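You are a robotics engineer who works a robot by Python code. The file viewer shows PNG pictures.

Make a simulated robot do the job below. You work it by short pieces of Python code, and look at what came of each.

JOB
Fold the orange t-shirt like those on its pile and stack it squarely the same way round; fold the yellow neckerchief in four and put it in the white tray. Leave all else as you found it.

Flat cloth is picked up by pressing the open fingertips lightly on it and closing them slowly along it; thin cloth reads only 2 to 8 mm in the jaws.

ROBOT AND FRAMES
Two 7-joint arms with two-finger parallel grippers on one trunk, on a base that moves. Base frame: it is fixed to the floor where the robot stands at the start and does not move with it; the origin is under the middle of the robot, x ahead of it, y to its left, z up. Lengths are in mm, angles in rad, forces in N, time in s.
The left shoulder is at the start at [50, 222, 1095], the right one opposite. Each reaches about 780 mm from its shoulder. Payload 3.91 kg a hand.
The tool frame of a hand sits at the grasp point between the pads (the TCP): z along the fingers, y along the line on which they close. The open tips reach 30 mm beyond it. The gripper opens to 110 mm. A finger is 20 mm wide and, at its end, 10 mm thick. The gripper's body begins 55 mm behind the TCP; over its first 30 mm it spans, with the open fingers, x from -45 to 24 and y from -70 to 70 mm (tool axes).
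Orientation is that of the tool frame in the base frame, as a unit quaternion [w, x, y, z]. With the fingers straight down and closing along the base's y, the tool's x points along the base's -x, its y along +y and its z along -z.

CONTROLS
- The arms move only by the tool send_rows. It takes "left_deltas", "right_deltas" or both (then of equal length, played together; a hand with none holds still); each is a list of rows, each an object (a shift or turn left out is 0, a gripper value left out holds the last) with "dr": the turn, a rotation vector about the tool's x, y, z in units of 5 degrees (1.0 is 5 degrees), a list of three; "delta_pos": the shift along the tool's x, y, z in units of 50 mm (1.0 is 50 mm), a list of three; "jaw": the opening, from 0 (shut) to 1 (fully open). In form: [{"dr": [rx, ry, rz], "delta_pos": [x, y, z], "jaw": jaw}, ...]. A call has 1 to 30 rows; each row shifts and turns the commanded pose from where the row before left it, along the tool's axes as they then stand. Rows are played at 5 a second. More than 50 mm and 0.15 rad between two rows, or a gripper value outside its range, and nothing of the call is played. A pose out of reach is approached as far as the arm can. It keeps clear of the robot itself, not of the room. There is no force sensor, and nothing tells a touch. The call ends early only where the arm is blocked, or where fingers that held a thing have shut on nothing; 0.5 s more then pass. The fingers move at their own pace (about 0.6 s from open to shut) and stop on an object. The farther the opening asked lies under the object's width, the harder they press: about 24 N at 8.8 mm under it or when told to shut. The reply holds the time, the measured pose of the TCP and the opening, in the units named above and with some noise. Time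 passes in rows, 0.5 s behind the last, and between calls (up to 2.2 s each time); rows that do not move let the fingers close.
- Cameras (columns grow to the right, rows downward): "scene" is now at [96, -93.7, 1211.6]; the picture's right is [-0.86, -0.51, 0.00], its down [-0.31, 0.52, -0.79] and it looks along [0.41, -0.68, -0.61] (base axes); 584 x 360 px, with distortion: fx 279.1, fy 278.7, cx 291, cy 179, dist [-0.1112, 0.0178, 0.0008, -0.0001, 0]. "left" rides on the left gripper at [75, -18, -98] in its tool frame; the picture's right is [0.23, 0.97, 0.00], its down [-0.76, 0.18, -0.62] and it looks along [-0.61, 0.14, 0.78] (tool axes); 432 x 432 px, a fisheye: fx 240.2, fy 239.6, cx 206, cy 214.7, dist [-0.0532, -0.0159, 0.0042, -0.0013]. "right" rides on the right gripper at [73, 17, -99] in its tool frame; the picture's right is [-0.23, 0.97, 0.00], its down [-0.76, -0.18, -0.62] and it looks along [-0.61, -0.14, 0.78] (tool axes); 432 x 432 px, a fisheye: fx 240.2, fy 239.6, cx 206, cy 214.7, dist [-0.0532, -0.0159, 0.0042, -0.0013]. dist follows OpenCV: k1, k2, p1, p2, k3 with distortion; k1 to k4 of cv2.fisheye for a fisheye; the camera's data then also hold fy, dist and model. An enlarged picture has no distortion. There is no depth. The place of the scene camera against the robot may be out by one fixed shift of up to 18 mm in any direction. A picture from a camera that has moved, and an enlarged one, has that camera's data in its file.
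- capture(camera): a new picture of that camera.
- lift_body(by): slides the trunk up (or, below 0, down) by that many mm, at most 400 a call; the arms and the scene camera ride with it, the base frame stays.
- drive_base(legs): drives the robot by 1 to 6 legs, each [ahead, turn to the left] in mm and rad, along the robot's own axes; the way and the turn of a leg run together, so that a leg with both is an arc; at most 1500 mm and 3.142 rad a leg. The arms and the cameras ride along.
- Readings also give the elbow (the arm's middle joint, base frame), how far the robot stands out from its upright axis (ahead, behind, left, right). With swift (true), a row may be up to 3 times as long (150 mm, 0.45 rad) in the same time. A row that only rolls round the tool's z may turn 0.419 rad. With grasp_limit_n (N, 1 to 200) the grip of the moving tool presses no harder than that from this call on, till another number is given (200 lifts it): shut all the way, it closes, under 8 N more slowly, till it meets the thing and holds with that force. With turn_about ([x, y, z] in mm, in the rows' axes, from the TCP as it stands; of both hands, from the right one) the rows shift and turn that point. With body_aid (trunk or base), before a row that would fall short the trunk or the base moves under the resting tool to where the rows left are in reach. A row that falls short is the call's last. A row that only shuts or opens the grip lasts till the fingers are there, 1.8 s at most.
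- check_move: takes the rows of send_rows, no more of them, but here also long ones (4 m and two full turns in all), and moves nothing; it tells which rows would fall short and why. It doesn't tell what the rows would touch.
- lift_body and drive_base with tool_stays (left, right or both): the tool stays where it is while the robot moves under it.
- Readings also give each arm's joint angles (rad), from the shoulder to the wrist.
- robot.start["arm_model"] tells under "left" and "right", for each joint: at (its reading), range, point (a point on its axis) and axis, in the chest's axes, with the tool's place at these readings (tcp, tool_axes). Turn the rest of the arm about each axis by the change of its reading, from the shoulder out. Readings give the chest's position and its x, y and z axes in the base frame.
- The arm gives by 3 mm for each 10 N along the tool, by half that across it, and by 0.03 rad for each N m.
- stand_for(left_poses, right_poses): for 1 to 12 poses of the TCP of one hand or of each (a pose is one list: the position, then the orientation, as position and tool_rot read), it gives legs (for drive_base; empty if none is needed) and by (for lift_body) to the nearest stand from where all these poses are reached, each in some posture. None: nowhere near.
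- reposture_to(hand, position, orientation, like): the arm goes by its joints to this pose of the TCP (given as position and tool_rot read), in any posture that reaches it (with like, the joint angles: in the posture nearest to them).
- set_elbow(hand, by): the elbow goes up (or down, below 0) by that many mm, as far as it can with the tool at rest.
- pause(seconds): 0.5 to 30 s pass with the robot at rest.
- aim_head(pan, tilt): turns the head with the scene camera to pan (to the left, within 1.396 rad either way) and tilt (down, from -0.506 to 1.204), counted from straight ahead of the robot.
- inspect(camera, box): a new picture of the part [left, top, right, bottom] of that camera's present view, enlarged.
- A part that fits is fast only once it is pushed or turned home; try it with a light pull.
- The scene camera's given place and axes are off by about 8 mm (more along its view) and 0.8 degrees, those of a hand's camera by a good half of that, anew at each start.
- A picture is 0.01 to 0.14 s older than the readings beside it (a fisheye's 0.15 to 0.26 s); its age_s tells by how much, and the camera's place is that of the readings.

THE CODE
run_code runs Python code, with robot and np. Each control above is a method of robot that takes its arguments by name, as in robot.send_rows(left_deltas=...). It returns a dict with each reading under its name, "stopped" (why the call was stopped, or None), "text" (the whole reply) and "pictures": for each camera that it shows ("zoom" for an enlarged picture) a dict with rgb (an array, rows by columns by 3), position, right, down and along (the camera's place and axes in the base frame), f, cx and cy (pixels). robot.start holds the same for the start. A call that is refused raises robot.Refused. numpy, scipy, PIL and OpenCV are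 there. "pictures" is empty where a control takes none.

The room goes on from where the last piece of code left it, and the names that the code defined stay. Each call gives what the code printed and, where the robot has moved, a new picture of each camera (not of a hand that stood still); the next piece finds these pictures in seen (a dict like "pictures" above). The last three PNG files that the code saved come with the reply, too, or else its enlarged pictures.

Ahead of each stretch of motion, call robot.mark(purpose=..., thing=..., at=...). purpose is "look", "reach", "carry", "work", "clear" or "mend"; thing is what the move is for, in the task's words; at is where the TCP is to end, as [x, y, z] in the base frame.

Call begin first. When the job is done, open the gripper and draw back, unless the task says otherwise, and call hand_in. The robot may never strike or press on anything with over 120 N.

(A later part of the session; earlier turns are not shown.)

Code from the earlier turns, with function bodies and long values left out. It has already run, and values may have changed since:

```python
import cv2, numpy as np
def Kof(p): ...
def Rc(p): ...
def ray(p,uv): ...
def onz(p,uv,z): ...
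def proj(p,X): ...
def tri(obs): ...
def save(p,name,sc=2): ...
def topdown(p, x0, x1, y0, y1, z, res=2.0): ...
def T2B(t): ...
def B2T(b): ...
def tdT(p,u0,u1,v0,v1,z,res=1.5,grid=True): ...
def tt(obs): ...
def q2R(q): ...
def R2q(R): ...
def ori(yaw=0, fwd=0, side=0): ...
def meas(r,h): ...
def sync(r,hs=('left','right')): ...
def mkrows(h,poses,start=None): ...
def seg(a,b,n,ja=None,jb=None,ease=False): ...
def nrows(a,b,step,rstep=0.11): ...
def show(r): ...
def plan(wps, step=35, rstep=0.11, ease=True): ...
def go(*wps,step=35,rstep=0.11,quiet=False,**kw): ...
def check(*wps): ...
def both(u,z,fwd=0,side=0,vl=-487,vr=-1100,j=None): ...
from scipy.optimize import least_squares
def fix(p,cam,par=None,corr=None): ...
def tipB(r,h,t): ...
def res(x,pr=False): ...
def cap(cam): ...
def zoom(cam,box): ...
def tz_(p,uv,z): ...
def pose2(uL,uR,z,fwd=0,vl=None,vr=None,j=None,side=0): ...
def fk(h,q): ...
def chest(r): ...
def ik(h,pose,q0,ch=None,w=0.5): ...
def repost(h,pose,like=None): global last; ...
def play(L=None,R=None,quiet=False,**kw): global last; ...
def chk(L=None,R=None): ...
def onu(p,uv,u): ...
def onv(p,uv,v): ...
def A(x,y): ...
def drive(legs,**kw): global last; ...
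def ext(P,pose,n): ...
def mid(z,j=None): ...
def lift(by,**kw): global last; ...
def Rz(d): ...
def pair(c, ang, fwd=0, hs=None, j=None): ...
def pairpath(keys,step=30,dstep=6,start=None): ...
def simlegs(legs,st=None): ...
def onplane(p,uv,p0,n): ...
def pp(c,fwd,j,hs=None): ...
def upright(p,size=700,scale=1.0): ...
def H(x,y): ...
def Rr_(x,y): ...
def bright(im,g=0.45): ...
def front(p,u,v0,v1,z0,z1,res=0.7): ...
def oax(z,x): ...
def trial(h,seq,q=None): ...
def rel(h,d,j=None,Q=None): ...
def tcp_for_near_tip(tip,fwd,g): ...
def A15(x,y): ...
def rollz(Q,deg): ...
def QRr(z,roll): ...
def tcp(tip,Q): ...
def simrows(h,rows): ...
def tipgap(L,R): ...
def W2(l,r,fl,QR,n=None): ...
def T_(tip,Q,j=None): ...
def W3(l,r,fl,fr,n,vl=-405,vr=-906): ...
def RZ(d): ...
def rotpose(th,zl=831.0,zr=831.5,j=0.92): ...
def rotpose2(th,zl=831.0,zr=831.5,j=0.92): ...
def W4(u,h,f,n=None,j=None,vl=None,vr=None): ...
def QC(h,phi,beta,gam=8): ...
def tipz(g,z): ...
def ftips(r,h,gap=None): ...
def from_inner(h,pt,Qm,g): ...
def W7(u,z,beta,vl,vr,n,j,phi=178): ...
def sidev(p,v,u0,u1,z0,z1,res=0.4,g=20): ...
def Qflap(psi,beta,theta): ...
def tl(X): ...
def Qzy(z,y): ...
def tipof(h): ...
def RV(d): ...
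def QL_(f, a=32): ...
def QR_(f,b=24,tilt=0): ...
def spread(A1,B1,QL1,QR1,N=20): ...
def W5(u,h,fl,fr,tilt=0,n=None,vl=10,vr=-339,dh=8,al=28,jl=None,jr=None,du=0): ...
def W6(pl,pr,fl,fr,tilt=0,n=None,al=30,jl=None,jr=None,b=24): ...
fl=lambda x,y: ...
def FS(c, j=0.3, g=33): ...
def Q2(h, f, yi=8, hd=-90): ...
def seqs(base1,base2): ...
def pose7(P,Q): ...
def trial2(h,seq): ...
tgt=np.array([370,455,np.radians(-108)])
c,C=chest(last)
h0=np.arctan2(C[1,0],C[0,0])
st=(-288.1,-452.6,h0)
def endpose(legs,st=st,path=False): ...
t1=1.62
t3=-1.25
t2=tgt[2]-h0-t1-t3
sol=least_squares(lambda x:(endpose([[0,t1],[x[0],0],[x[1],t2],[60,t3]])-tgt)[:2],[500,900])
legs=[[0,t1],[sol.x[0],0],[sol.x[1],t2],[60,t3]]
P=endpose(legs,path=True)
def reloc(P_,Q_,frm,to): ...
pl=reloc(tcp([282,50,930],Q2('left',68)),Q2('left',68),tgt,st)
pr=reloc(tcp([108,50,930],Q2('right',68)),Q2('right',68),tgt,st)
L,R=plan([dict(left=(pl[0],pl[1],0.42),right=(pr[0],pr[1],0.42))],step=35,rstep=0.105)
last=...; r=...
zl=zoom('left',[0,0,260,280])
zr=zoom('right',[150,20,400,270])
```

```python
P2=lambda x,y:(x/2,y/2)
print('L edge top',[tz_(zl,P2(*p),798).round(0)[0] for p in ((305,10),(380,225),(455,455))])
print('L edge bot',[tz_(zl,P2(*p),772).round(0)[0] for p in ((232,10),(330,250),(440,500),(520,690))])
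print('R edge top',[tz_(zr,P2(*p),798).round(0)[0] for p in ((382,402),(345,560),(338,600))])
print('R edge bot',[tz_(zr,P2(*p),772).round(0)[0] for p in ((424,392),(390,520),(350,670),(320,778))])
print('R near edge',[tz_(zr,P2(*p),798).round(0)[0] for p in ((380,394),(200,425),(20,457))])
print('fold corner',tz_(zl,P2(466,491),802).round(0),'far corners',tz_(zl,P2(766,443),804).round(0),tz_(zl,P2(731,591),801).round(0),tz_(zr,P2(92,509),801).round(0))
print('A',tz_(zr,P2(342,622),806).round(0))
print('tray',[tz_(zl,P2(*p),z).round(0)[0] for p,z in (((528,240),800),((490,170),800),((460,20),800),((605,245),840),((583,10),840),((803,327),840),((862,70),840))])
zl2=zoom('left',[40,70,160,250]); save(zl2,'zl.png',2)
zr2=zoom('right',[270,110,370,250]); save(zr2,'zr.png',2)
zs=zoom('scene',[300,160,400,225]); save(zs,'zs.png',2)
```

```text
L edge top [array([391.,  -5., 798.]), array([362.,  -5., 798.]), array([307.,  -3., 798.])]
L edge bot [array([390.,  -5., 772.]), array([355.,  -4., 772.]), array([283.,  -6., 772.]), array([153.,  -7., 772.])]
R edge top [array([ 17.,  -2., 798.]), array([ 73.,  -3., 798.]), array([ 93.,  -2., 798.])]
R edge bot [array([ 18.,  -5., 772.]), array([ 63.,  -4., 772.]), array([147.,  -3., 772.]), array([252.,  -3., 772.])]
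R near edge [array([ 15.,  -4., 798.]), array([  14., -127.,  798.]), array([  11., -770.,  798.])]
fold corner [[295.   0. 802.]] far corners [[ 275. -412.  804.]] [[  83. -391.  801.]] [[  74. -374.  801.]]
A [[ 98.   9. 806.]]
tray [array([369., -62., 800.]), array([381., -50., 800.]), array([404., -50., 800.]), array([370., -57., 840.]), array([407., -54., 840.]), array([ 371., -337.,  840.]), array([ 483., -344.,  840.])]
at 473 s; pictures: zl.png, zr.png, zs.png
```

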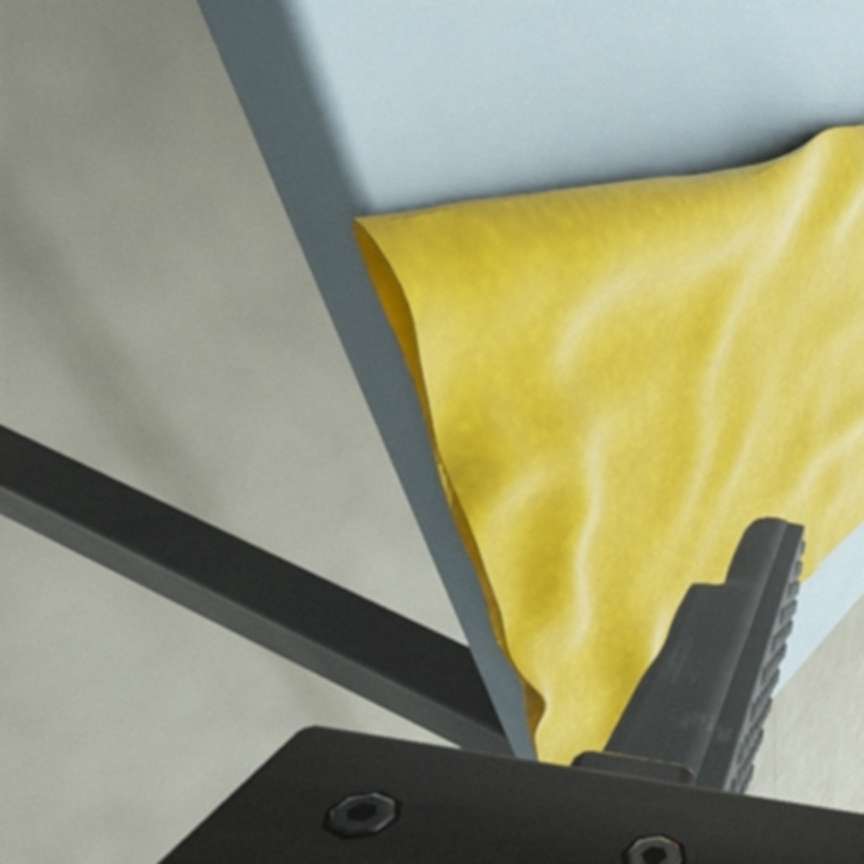

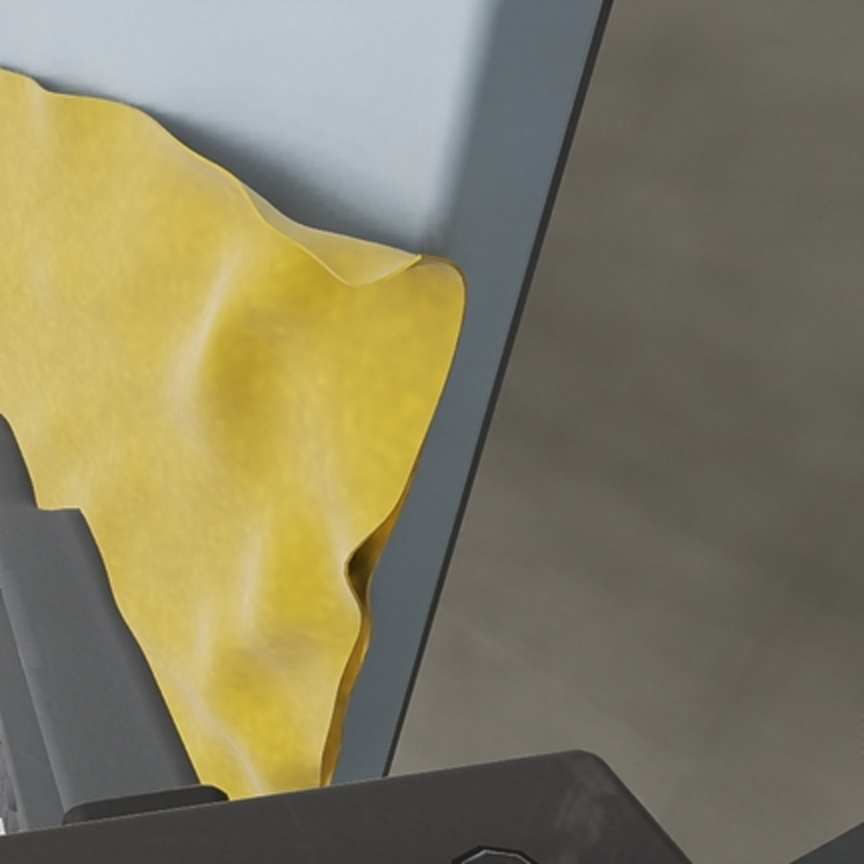

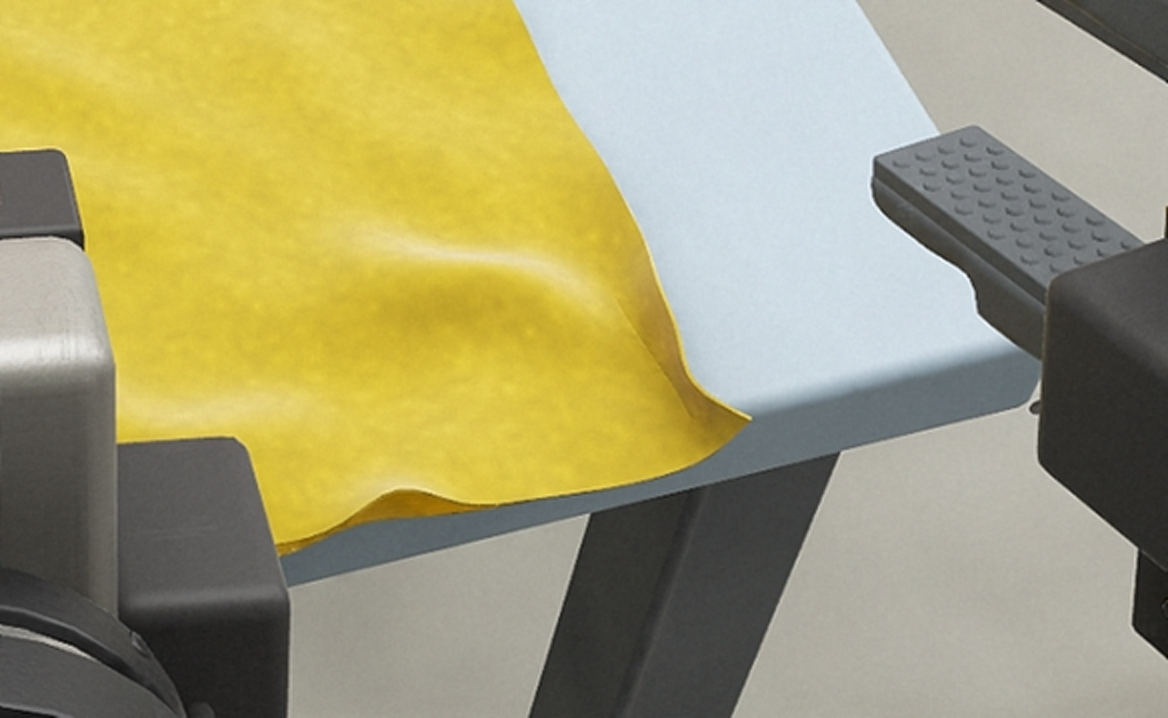

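```python
def UP(h,c,f,j=0.42,g=45.5,yi=8):   # c = pad-side edge of the upper fingertip
    Q=Q2(h,f,yi); up=Q[:,1]*np.sign(Q[2,1]); return T_(np.array(c,float)-up*g/2,Q,j)
def WU(vl,vr,z,f,n=None,ul=280,ur=122):
    d=dict(left=UP('left',[ul,vl,z],f),right=UP('right',[ur,vr,z],f))
    if n: d['n']=n
    return d
def WT(ul,ur,v,z,f,n=None,j=None,yi=8,hd=-90,dv=0):
    d=dict(left=T_([ul,v,z],Q2('left',f,yi,hd),j),right=T_([ur,v+dv,z],Q2('right',f,yi,hd),j))
    if n: d['n']=n
    return d
wA=[WU(-14,-12,862,56,n=4),WU(-27,-24,812,52,n=3),WU(-27,-24,800.7,52,n=2),WU(-8,-8,800.7,54,n=4),WU(-3,-3,812,60,n=2)]
wB=[WT(280,122,1,797,76,n=3),WT(280,122,0,802,80,n=3,j=0.0),WT(280,122,-10,900,70),WT(290,132,-30,1100,65),WT(330,172,-40,1255,68)]
L,R=plan(wA); r=chk(L,R)
L2,R2=plan(wA+wB); r=chk(L2,R2)
for h,P in (('left',L),('right',R)):
    for x in P[3::2]:
        Q=x[1]; up=Q[:,1]*np.sign(Q[2,1]); t=x[0]+30*Q[:,2]
        print(h,'upper',(t+up*23).round(0),'lower in',(t-up*23).round(0),'lower out',(t-up*33).round(0),'body low',(x[0]-55*Q[:,2]-up*66).round(0))
for h,P in (('left',L2),('right',R2)):
    q=np.array(last[h+'_joint angles'])
    for x in P[1::4]+[P[-1]]:
        q,e,el=ik(h,x[:2],q); print(h,q.round(2),round(e),el.round(0),'tip',(x[0]+30*x[1][:,2]).round(0))
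```

```text
every row is in reach
left hand would fall short: row 17, 18 (row 17: the arm would meet the robot's body; short by 45.0 mm and 0.017 rad; another posture of the arm reaches the last pose; with body_aid the robot looks for a place from which the rows are in reach)
left upper [280. -14. 862.] lower in [284.  11. 824.] lower out [284.  17. 816.] body low [297. 105. 836.]
left upper [280. -23. 829.] lower in [284.   4. 792.] lower out [285.  10. 784.] body low [297.  97. 808.]
left upper [280. -27. 807.] lower in [284.   1. 770.] lower out [285.   7. 762.] body low [297.  93. 789.]
left upper [280. -22. 801.] lower in [284.   5. 764.] lower out [285.  11. 756.] body low [297.  98. 782.]
left upper [280. -13. 801.] lower in [284.  14. 764.] lower out [285.  20. 756.] body low [297. 107. 780.]
left upper [280.  -6. 807.] lower in [283.  19. 768.] lower out [284.  25. 760.] body low [297. 113. 778.]
right upper [122. -12. 862.] lower in [118.  13. 824.] lower out [118.  19. 816.] body low [105. 107. 836.]
right upper [122. -20. 829.] lower in [118.   7. 792.] lower out [117.  13. 784.] body low [105. 100. 808.]
right upper [122. -24. 807.] lower in [118.   4. 770.] lower out [117.  10. 762.] body low [105.  96. 789.]
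right upper [122. -20. 801.] lower in [118.   8. 764.] lower out [117.  14. 756.] body low [105. 100. 782.]
right upper [122. -12. 801.] lower in [118.  15. 764.] lower out [117.  21. 756.] body low [105. 108. 780.]
right upper [122.  -6. 807.] lower in [119.  19. 768.] lower out [118.  25. 760.] body low [105. 113. 778.]
left [ 0.36  0.29 -1.26  2.03 -0.65 -1.7  -0.24] 0 [585. 152. 929.] tip [272.   0. 886.]
left [ 0.31  0.31 -1.2   1.87 -0.53 -1.56 -0.16] 0 [595. 162. 926.] tip [282.  -9. 810.]
left [ 0.29  0.3  -1.21  1.79 -0.53 -1.5  -0.11] 0 [595. 167. 924.] tip [282.  -9. 783.]
left [ 0.26  0.29 -1.27  1.79 -0.66 -1.52 -0.05] 0 [595. 176. 921.] tip [282.   7. 787.]
left [ 0.28  0.27 -1.41  1.61 -1.01 -1.54  0.17] 0 [588. 176. 919.] tip [280.   1. 797.]
left [ 0.3   0.3  -1.39  1.74 -0.99 -1.58  0.07] 0 [593. 168. 923.] tip [280.  -3. 835.]
left [ 0.45  0.28 -1.22  2.18 -0.69 -1.83 -0.38] 0 [574. 129. 940.] tip [283. -17. 967.]
left [ 0.51 -0.08 -0.84  2.33 -0.72 -2.   -1.01] 0 [470. 144. 949.] tip [ 290.  -30. 1100.]
left [ 0.71 -0.39 -0.56  2.37 -0.88 -2.   -1.52] 14 [ 378.  144. 1005.] tip [ 322.  -38. 1224.]
left [ 0.8  -0.39 -0.51  2.36 -0.85 -2.   -1.56] 24 [ 373.  128. 1023.] tip [ 330.  -40. 1255.]
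right [ 0.68  0.93 -1.35  2.11 -0.16 -0.72 -0.31] 0 [-109.  406. 1053.] tip [104.   6. 886.]
right [ 0.71  0.79 -1.45  1.88 -0.04 -0.68 -0.4 ] 0 [ -89.  371. 1032.] tip [120.  -7. 810.]
right [ 0.67  0.75 -1.45  1.8  -0.09 -0.64 -0.38] 0 [ -80.  371. 1020.] tip [120.  -6. 783.]
right [ 0.56  0.78 -1.38  1.84 -0.28 -0.6  -0.29] 0 [ -79.  395. 1011.] tip [120.   7. 787.]
right [ 0.43  0.74 -1.36  1.68 -1.19 -0.57  0.46] 0 [-62. 412. 990.] tip [122.   1. 797.]
right [ 0.49  0.8  -1.37  1.81 -1.03 -0.59  0.33] 0 [ -76.  411. 1005.] tip [122.  -3. 835.]
right [ 1.    0.93 -1.53  2.21 -0.13 -0.81 -0.19] 0 [-122.  368. 1095.] tip [125. -17. 967.]
right [ 1.4   0.9  -1.42  2.31  0.53 -1.   -0.42] 0 [-130.  335. 1169.] tip [ 132.  -30. 1100.]
right [ 1.69  0.75 -1.27  2.22  0.87 -1.18 -0.48] 0 [-110.  294. 1232.] tip [ 164.  -38. 1224.]
right [ 1.75  0.7  -1.23  2.17  0.94 -1.22 -0.49] 0 [-102.  285. 1249.] tip [ 172.  -40. 1255.]
at 473 s; pictures: scene
```

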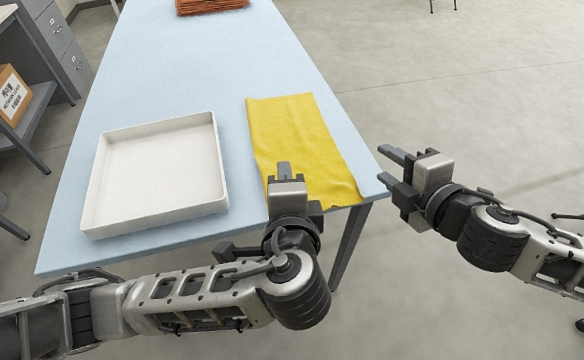

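```python
wA=[WU(2,4,870,58,n=4),WU(-2,0,824,54,n=2),WU(-27,-24,811,52,n=2),WU(-27,-24,800.7,52,n=2),WU(-8,-8,800.7,54,n=4),WU(-3,-3,812,60,n=2)]
for vt,du,f in ((-100,0,65),(-130,20,62),(-160,20,60),(-130,80,60),(-100,120,62)):
    wB=[WT(280,122,1,797,76,n=3),WT(280,122,0,802,80,n=3,j=0.0),WT(280,122,-30,900,70),WT(280+du/3,122+du/3,vt*0.8,1100,f),WT(280+du,122+du,vt,1255,f)]
    L2,R2=plan(wA+wB); print(vt,du,f); r=chk(L2,R2)
```

```text
-100 0 65
every row is in reach
-130 20 62
every row is in reach
-160 20 60
every row is in reach
-130 80 60
every row is in reach
-100 120 62
every row is in reach
at 473 s; pictures: scene
```

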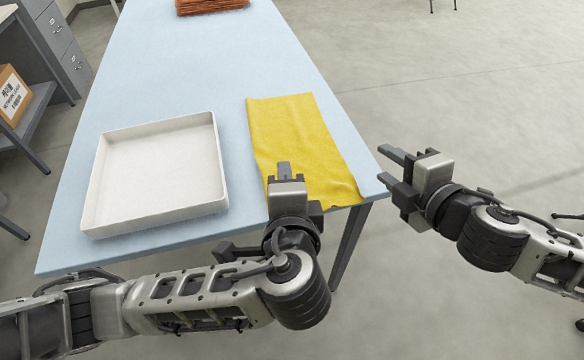

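```python
L,R=plan(wA[:3])
robot.mark(purpose='reach',thing='yellow neckerchief',at=[float(a) for a in T2B(R[-1][0])])
r=play(L,R)
zl=zoom('left',[90,60,310,280]); save(zl,'zl.png',2)
zr=zoom('right',[100,60,320,280]); save(zr,'zr.png',2)
zs=zoom('scene',[240,150,400,250]); save(zs,'zs.png',2)
```

```text
NOTE ["left joints allow a turn about the tool's z of: [4.014, -1.222]", "right joints allow a turn about the tool's z of: [3.84, -3.665]"]
left at [284.63  10.51 811.6 ] err [-0.61  0.23  0.06] rot err 0.004 gap 45.9 q [0.307, 0.304, -1.194, 1.82, -0.501, -1.52, -0.131] elbow [593.97 162.26 925.  ]
right at [116.05  13.67 811.3 ] err [-0.71  0.39 -0.24] rot err 0.002 gap 44.7 q [0.695, 0.756, -1.442, 1.822, -0.03, -0.663, -0.419] elbow [ -82.52  368.61 1024.  ]
t 475.2 base [377.61 400.7 ] hd -1.945 chest [ 373.56  403.77 1199.  ] stopped None
at 475 s; pictures: scene, right, left, zl.png, zr.png, zs.png
```

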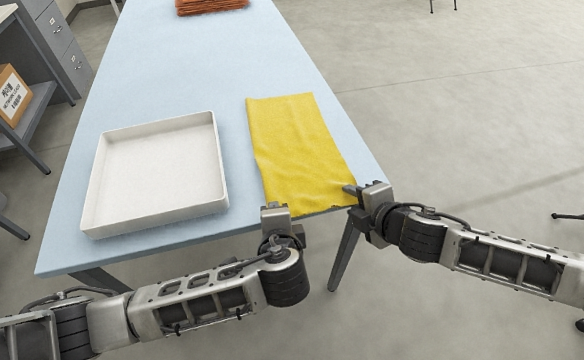

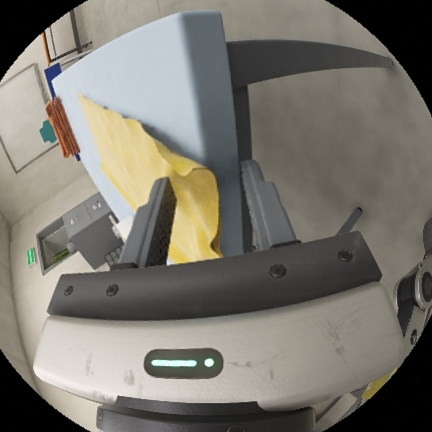

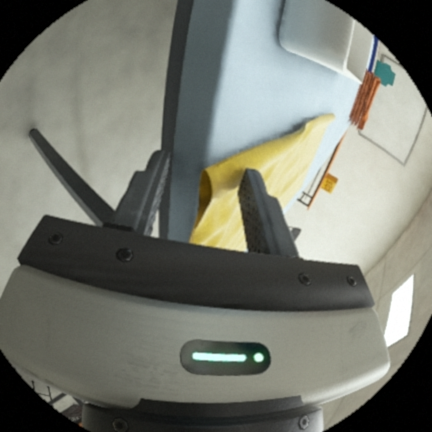

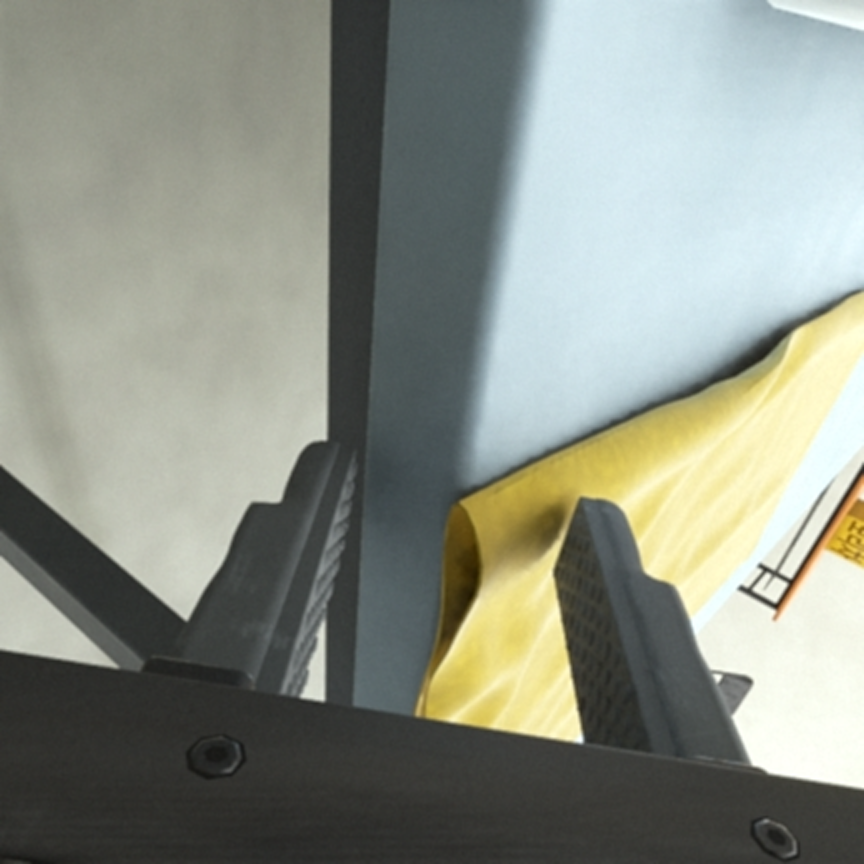

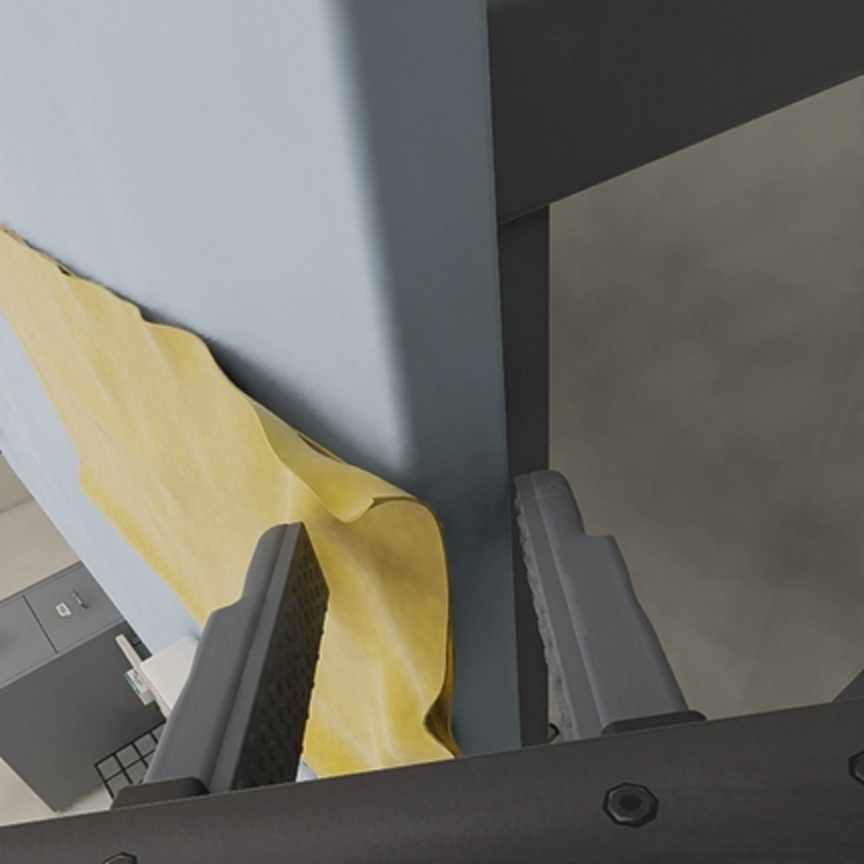

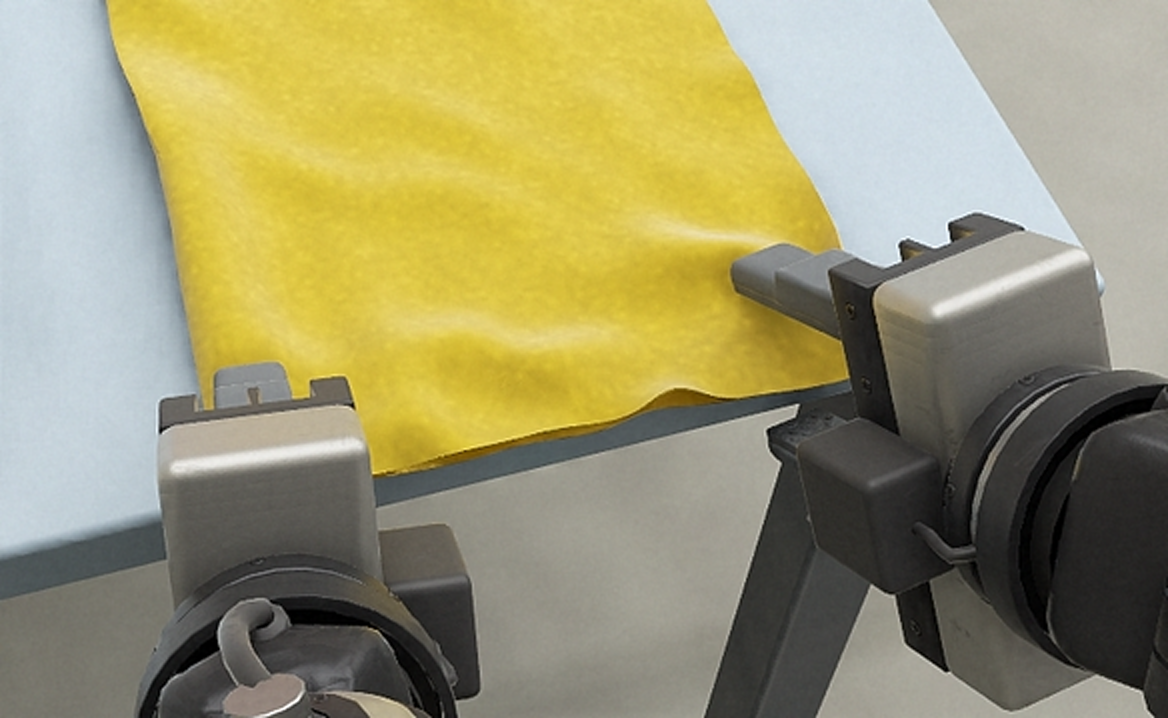

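```python
L,R=plan([WU(-27,-24,801,52,n=2),WU(-8,-8,801,54,n=5),WU(-5,-5,812,58,n=2)])
robot.mark(purpose='work',thing='yellow neckerchief',at=[float(a) for a in T2B(R[-1][0])])
r=play(L,R)
zl=zoom('left',[110,80,290,260]); save(zl,'zl.png',2)
zr=zoom('right',[120,80,300,260]); save(zr,'zr.png',2)
zs=zoom('scene',[240,160,400,260]); save(zs,'zs.png',2)
```

```text
NOTE ["left joints allow a turn about the tool's z of: [4.189, -1.047]", "right joints allow a turn about the tool's z of: [4.014, -3.665]"]
left at [285.42  32.51 809.  ] err [0.2  0.37 0.4 ] rot err 0.007 gap 45.9 q [0.262, 0.293, -1.269, 1.806, -0.668, -1.536, -0.058] elbow [595.35 175.6  920.  ]
right at [115.47  32.48 808.7 ] err [-1.31  0.35  0.1 ] rot err 0.004 gap 44.7 q [0.536, 0.792, -1.349, 1.852, -0.288, -0.6, -0.3] elbow [ -78.73  401.04 1010.  ]
t 477.3 base [377.61 400.7 ] hd -1.945 chest [ 373.6   403.68 1199.  ] stopped None
at 477 s; pictures: scene, right, left, zl.png, zr.png, zs.png
```

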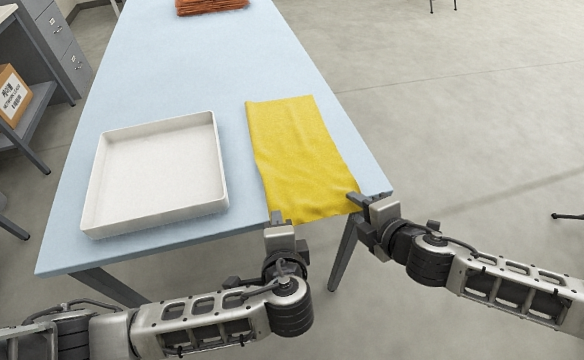

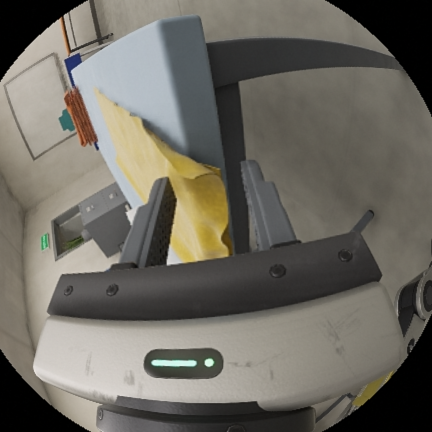

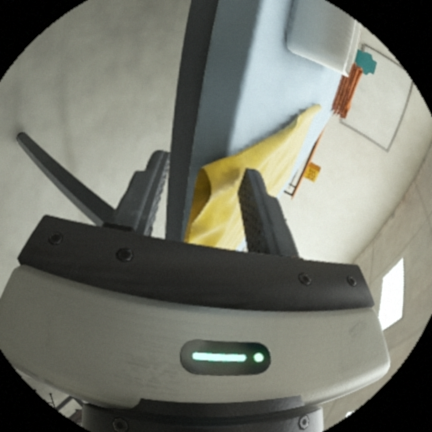

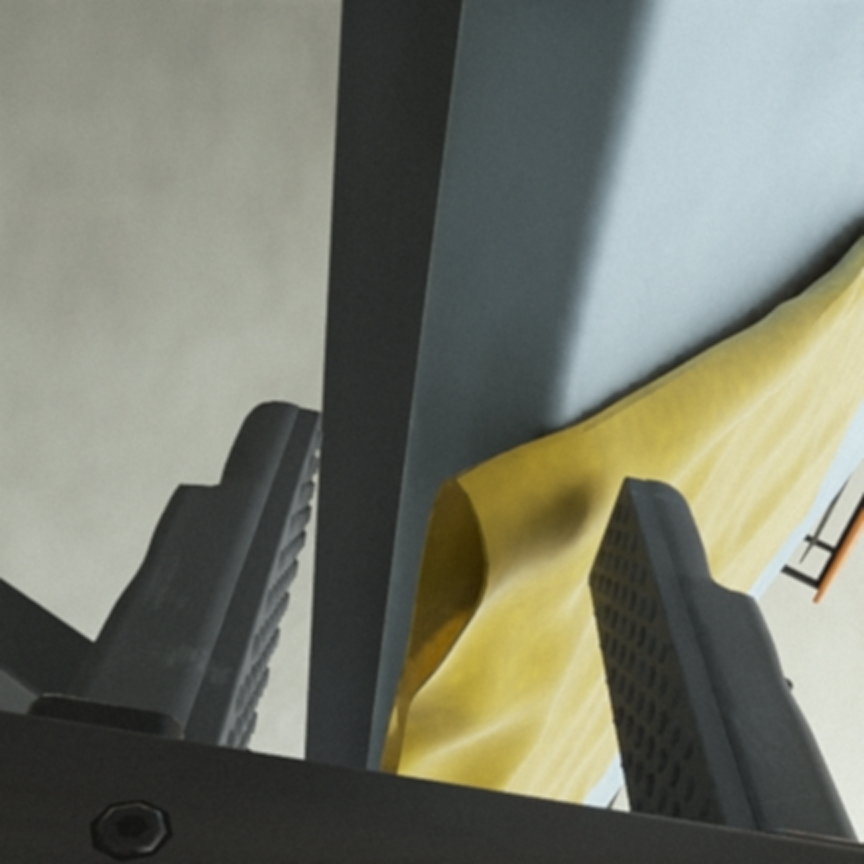

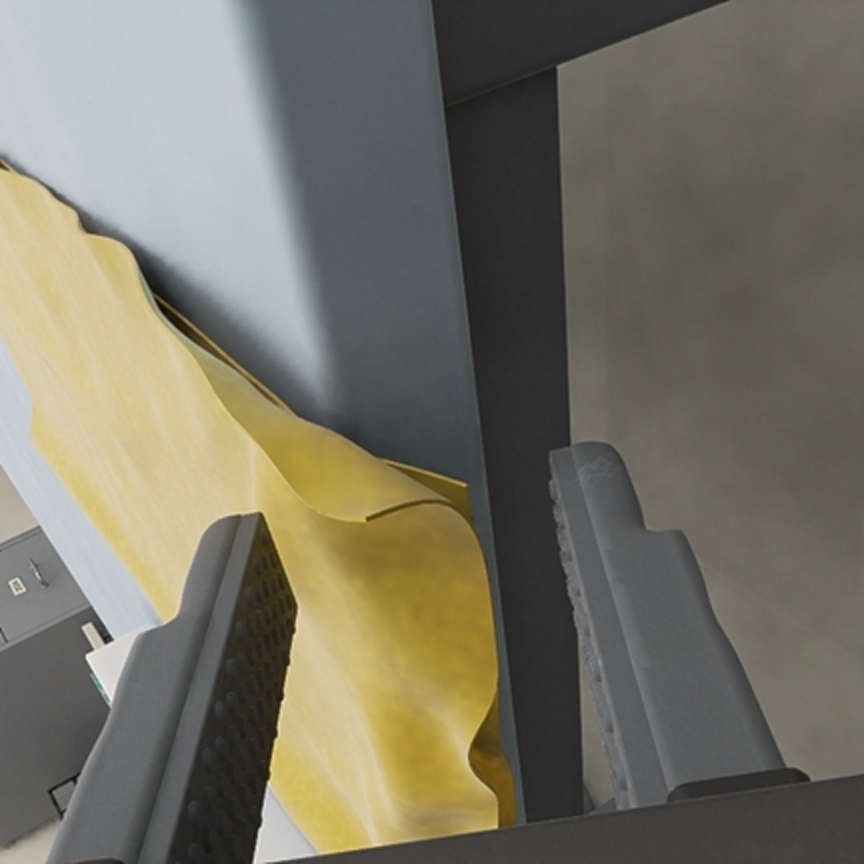

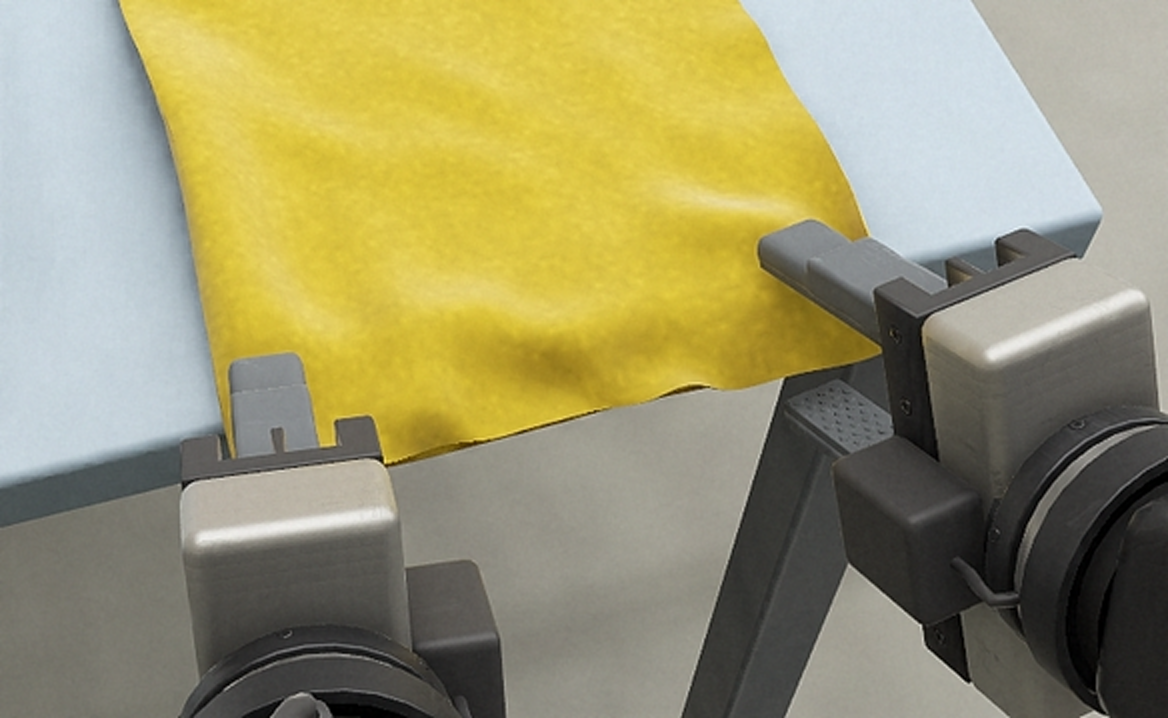

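```python
print([onv(zr,P2(468,485),v).round(0) for v in (15,20,25)],[onv(zl,P2(455,478),v).round(0) for v in (10,15,20)])
L,R=plan([WT(281,118,1.5,797,74,n=3,j=0.36),WT(281,118,0.5,800,77,n=4,j=0.0),WT(281,118,0.5,801,77,n=1,j=0.0)])
r=chk(L,R)
if 'every row' in r['text']:
    robot.mark(purpose='reach',thing='yellow neckerchief',at=[float(a) for a in T2B(R[-1][0])])
    r=play(L,R)
    zl=zoom('left',[130,100,280,250]); save(zl,'zl.png',2)
    zr=zoom('right',[130,100,280,250]); save(zr,'zr.png',2)
    zs=zoom('scene',[240,160,400,260]); save(zs,'zs.png',2)
```

```text
[array([[109.,  15., 787.]]), array([[105.,  20., 790.]]), array([[101.,  25., 793.]])] [array([[288.,  10., 792.]]), array([[292.,  15., 795.]]), array([[295.,  20., 797.]])]
every row is in reach
NOTE ["left joints allow a turn about the tool's z of: [4.014, -1.745]", "right joints allow a turn about the tool's z of: [5.934, -3.665]"]
left at [284.45  29.68 808.5 ] err [-0.62  0.24  0.75] rot err 0.006 gap 2.5 q [0.258, 0.265, -1.386, 1.607, -1.04, -1.529, 0.168] elbow [588.78 181.67 918.  ]
right at [114.05  30.02 807.7 ] err [ 0.12  0.57 -0.05] rot err 0.003 gap 2.4 q [0.133, 0.648, -0.934, 1.682, -1.295, -0.321, 0.316] elbow [-23.02 457.35 957.  ]
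t 479.1 base [377.61 400.7 ] hd -1.945 chest [ 373.75  403.84 1200.2 ] stopped None
at 479 s; pictures: scene, right, left, zl.png, zr.png, zs.png
```

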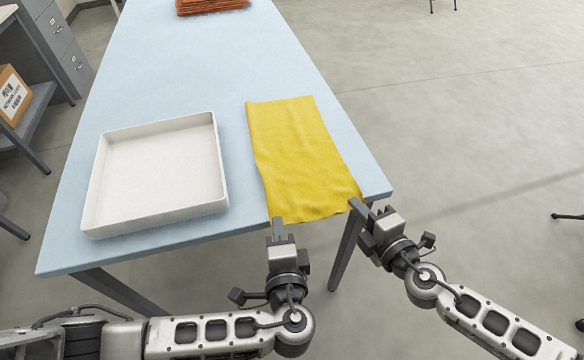

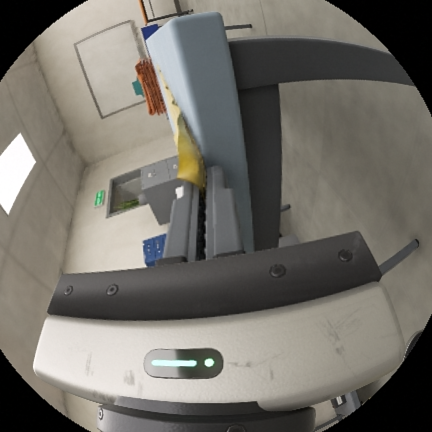

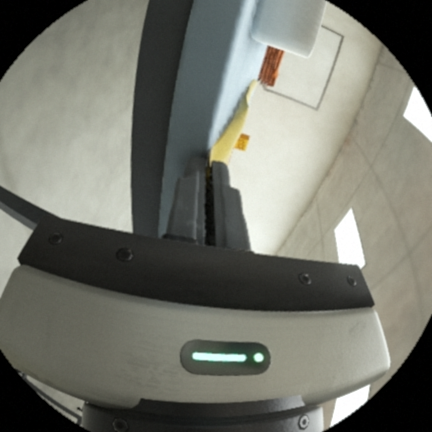

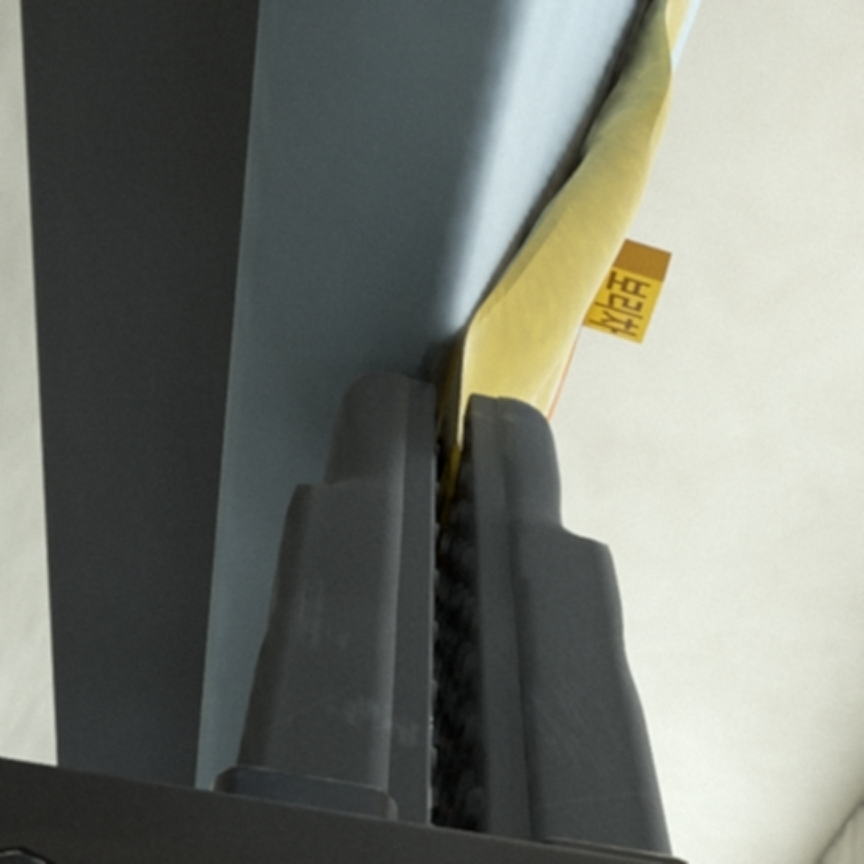

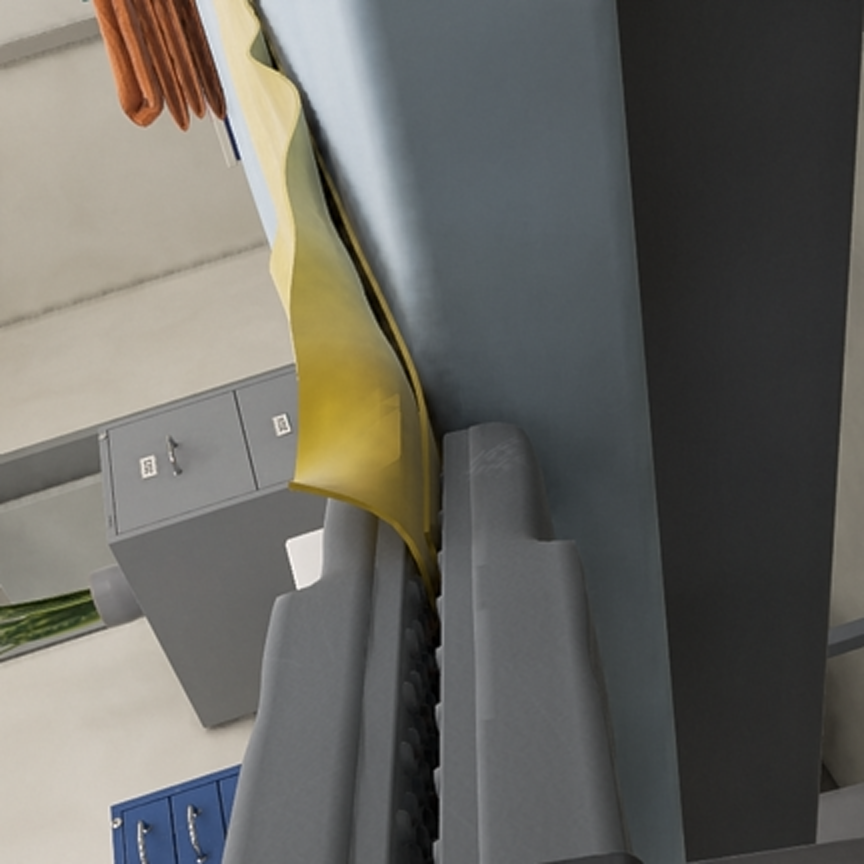

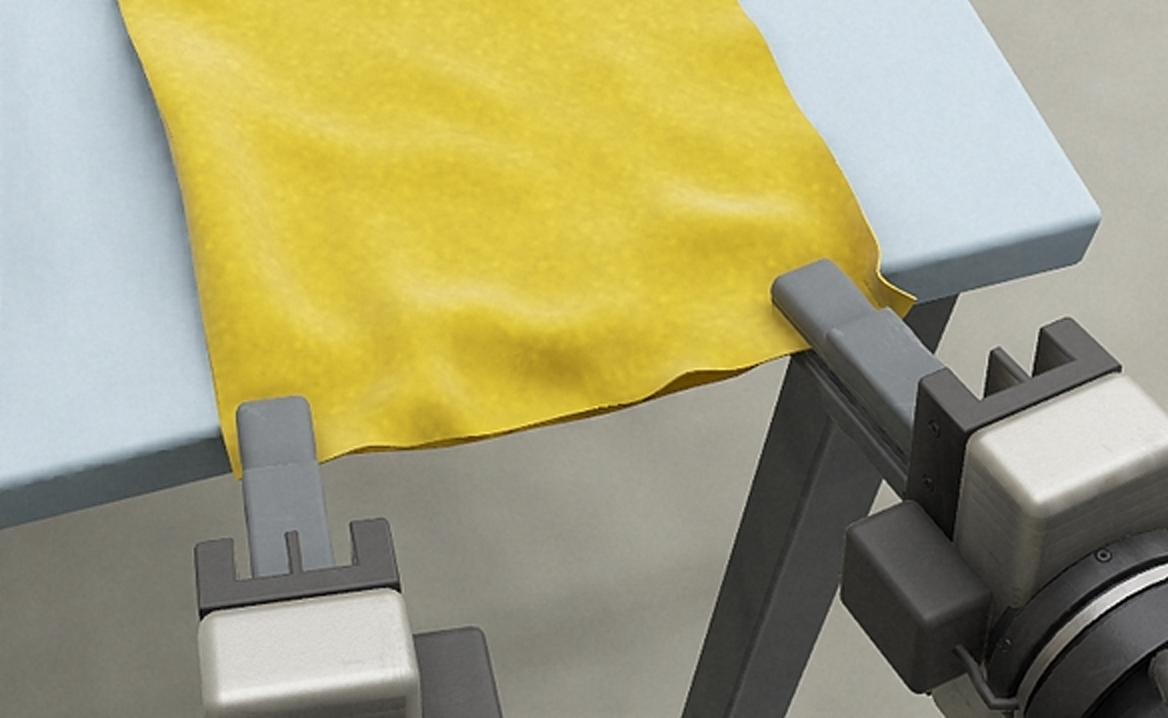

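```python
b1=(377.6,400.7,-1.945); TURN=0.62; b2=(377.6,400.7,-1.945+TURN)
def HP(cu,cv,z,f,hd=-90,n=None,j=None,w=164,yi=8):
    a=RZ(hd)@np.array([0,1.,0])
    d=dict(left=T_(np.array([cu,cv,z])+a*w/2,Q2('left',f,yi,hd),j),right=T_(np.array([cu,cv,z])-a*w/2,Q2('right',f,yi,hd),j))
    if n: d['n']=n
    return d
ctop,_=reloc([518,-85,1258],np.eye(3),b2,b1); hdt=-90-np.degrees(TURN); print(ctop,hdt)
w=[HP(199.5,-2,830,76,n=2),HP(200,-25,930,72,n=3),HP(205,-50,1060,66,-98),HP(215,-60,1180,62,-112),HP(ctop[0],ctop[1],1258,60,hdt)]
L,R=plan(w,step=38); print(len(L),tipgap(L,R)); r=chk(L,R)
for h,P in (('left',L),('right',R)):
    q=np.array(last[h+'_joint angles'])
    for x in P[1::3]+[P[-1]]:
        q,e,el=ik(h,x[:2],q); print(h,q.round(2),round(e),el.round(0),'tip',(x[0]+30*x[1][:,2]).round(0))
# the later lay, expressed in today's stand, for the check only
def back(wp):
    d=dict(wp)
    for h in ('left','right'): d[h]=reloc(wp[h][0],wp[h][1],b2,b1)
    return d
wl=[HP(518,-85,1200,56),HP(518,-200,1120,50),HP(518,-300,1005,48),HP(518,-210,910,42),HP(518,-125,816,34)]
L2,R2=plan(w+[back(x) for x in wl],step=38); r=chk(L2,R2)
```

```text
[ 209.66  -76.18 1258.  ] -125.52338329811104
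16 [163. 164. 164. 164. 164. 164. 164. 164. 164. 163. 163. 163. 164. 163. 163. 164.]
every row is in reach
left [ 0.27  0.29 -1.37  1.73 -1.   -1.56  0.07] 0 [595. 175. 922.] tip [282.  -2. 830.]
left [ 0.38  0.32 -1.25  2.06 -0.79 -1.69 -0.26] 0 [590. 143. 935.] tip [282. -25. 930.]
left [ 0.56  0.33 -1.04  2.29 -0.44 -1.8  -0.55] 0 [577.  96. 963.] tip [ 285.  -52. 1027.]
left [ 0.78  0.3  -0.74  2.36  0.   -1.89 -0.79] 0 [ 555.   50. 1006.] tip [ 289.  -76. 1120.]
left [ 1.01  0.27 -0.46  2.22  0.42 -1.92 -1.01] 0 [ 534.   13. 1062.] tip [ 286. -102. 1206.]
left [ 1.17  0.24 -0.34  2.01  0.63 -1.89 -1.18] 0 [ 522.   -3. 1103.] tip [ 276. -124. 1258.]
right [ 0.24  0.73 -1.04  1.8  -1.   -0.41  0.12] 0 [-49. 446. 977.] tip [118.  -2. 830.]
right [ 0.64  0.87 -1.26  2.08 -0.31 -0.65 -0.26] 0 [ -99.  397. 1039.] tip [118. -25. 930.]
right [ 0.93  0.82 -1.23  2.26  0.14 -1.05 -0.44] 0 [-108.  348. 1077.] tip [ 122.  -35. 1027.]
right [ 1.19  0.64 -1.12  2.3   0.42 -1.52 -0.43] 0 [ -89.  279. 1117.] tip [ 131.  -34. 1120.]
right [ 1.45  0.4  -1.03  2.17  0.6  -1.92 -0.36] 0 [ -47.  214. 1177.] tip [ 140.  -29. 1206.]
right [ 1.76  0.34 -1.15  1.99  0.81 -2.   -0.18] 0 [ -29.  207. 1261.] tip [ 143.  -29. 1258.]
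every row is in reach
at 479 s; pictures: scene
```

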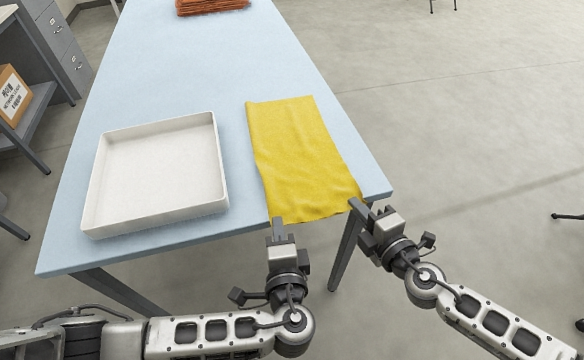

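```python
w=[HP(199.5,-2,825,76,n=2),HP(200,-30,930,73,n=4),HP(203,-65,1060,68,-97,n=5),HP(208,-80,1170,64,-110,n=5),HP(209,-78,1235,62,-121,n=3),HP(ctop[0],ctop[1],1258,62,hdt,n=2)]
L,R=plan(w); r=chk(L,R)
if 'every row' in r['text']:
    robot.mark(purpose='carry',thing='yellow neckerchief',at=[float(a) for a in T2B(R[-1][0])])
    r=play(L,R)
    s=cap('scene'); save(s,'s.png',2)
```

```text
every row is in reach
NOTE ["left joints allow a turn about the tool's z of: [2.269, -4.538]", "right joints allow a turn about the tool's z of: [3.142, -3.142]"]
left at [ 294.35 -104.68 1272.2 ] err [-0.29 -0.06  0.12] rot err 0.003 gap 2.4 q [1.175, 0.312, -0.394, 2.035, 0.674, -1.817, -1.121] elbow [ 542.39   -6.87 1106.  ]
right at [ 153.96   -5.47 1271.8 ] err [-1.21 -0.43 -0.28] rot err 0.003 gap 2.4 q [1.744, 0.339, -1.15, 2.016, 0.766, -1.998, -0.182] elbow [ -29.96  206.75 1256.  ]
t 483.9 base [377.61 400.7 ] hd -1.945 chest [ 373.54  403.55 1198.9 ] stopped None
at 484 s; pictures: scene, right, left, s.png
```

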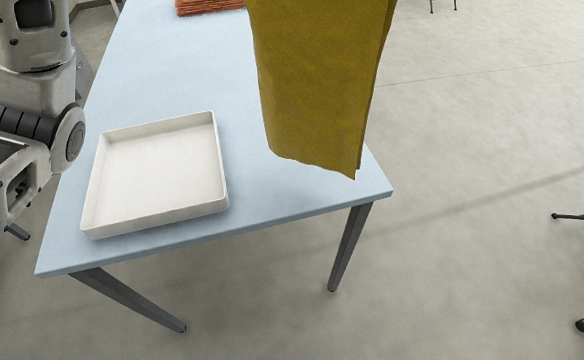

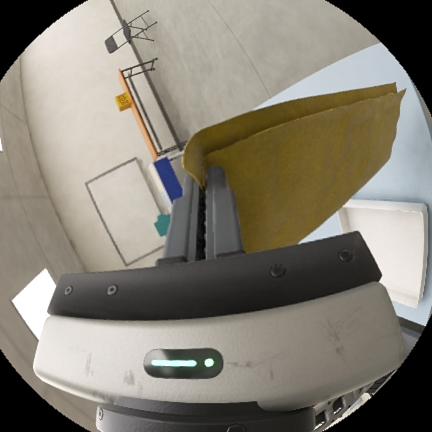

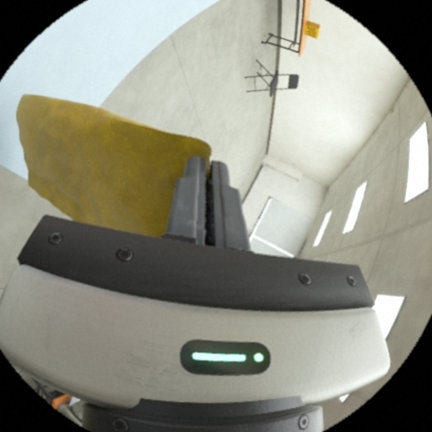

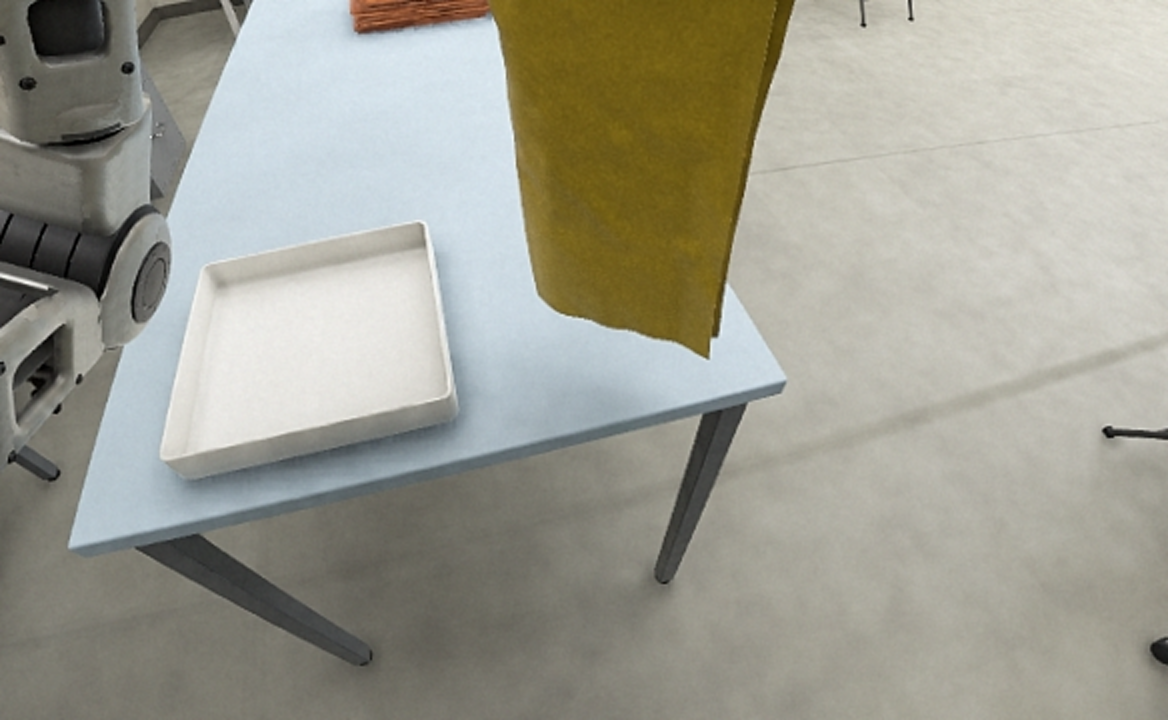

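```python
rr=cap('right'); lf=cap('left')
C_,e1=tt([(s,P2(709,358)),(rr,(406,89))]); F_,e2=tt([(s,P2(539,296)),(lf,(21,95))]); print(C_,e1,F_,e2)
if min(C_[2],F_[2])>852:
    robot.mark(purpose='carry',thing='yellow neckerchief',at=[float(a) for a in T2B([436,-60,1272])])
    r=drive([[0,TURN]])
    print(r['text'].split('\n')[-2:])
    s=cap('scene'); save(s,'s.png',2)
    print(tipof('left'),tipof('right'))
```

```text
[125.37 -11.81 858.91] [3.1, 3.1] [ 267.13 -137.86  868.85] [3.7, 3.7]
left at [ 609.23  -53.67 1271.9 ] err [0. 0. 0.] rot err 0.000 gap 2.4 q [1.175, 0.312, -0.394, 2.037, 0.672, -1.815, -1.119] elbow [ 751.84  171.62 1106.  ]
right at [ 437.52  -56.4  1272.1 ] err [0. 0. 0.] rot err 0.000 gap 2.4 q [1.744, 0.337, -1.148, 2.014, 0.766, -2.0, -0.182] elbow [ 164.31    6.45 1256.  ]
t 487.0 base [376.38 406.22] hd -1.311 chest [ 373.32  403.57 1199.  ] stopped None
['chest axes: [[-0.1031, -0.9947, 0.0], [0.9947, -0.1031, 0.0003], [-0.0003, 0.0, 1.0]]', 'head pan, tilt: [0.098, 0.902]']
[ 605.82  -79.95 1257.82] [ 441.55  -82.56 1257.99]
at 487 s; pictures: scene, right, left, s.png
```

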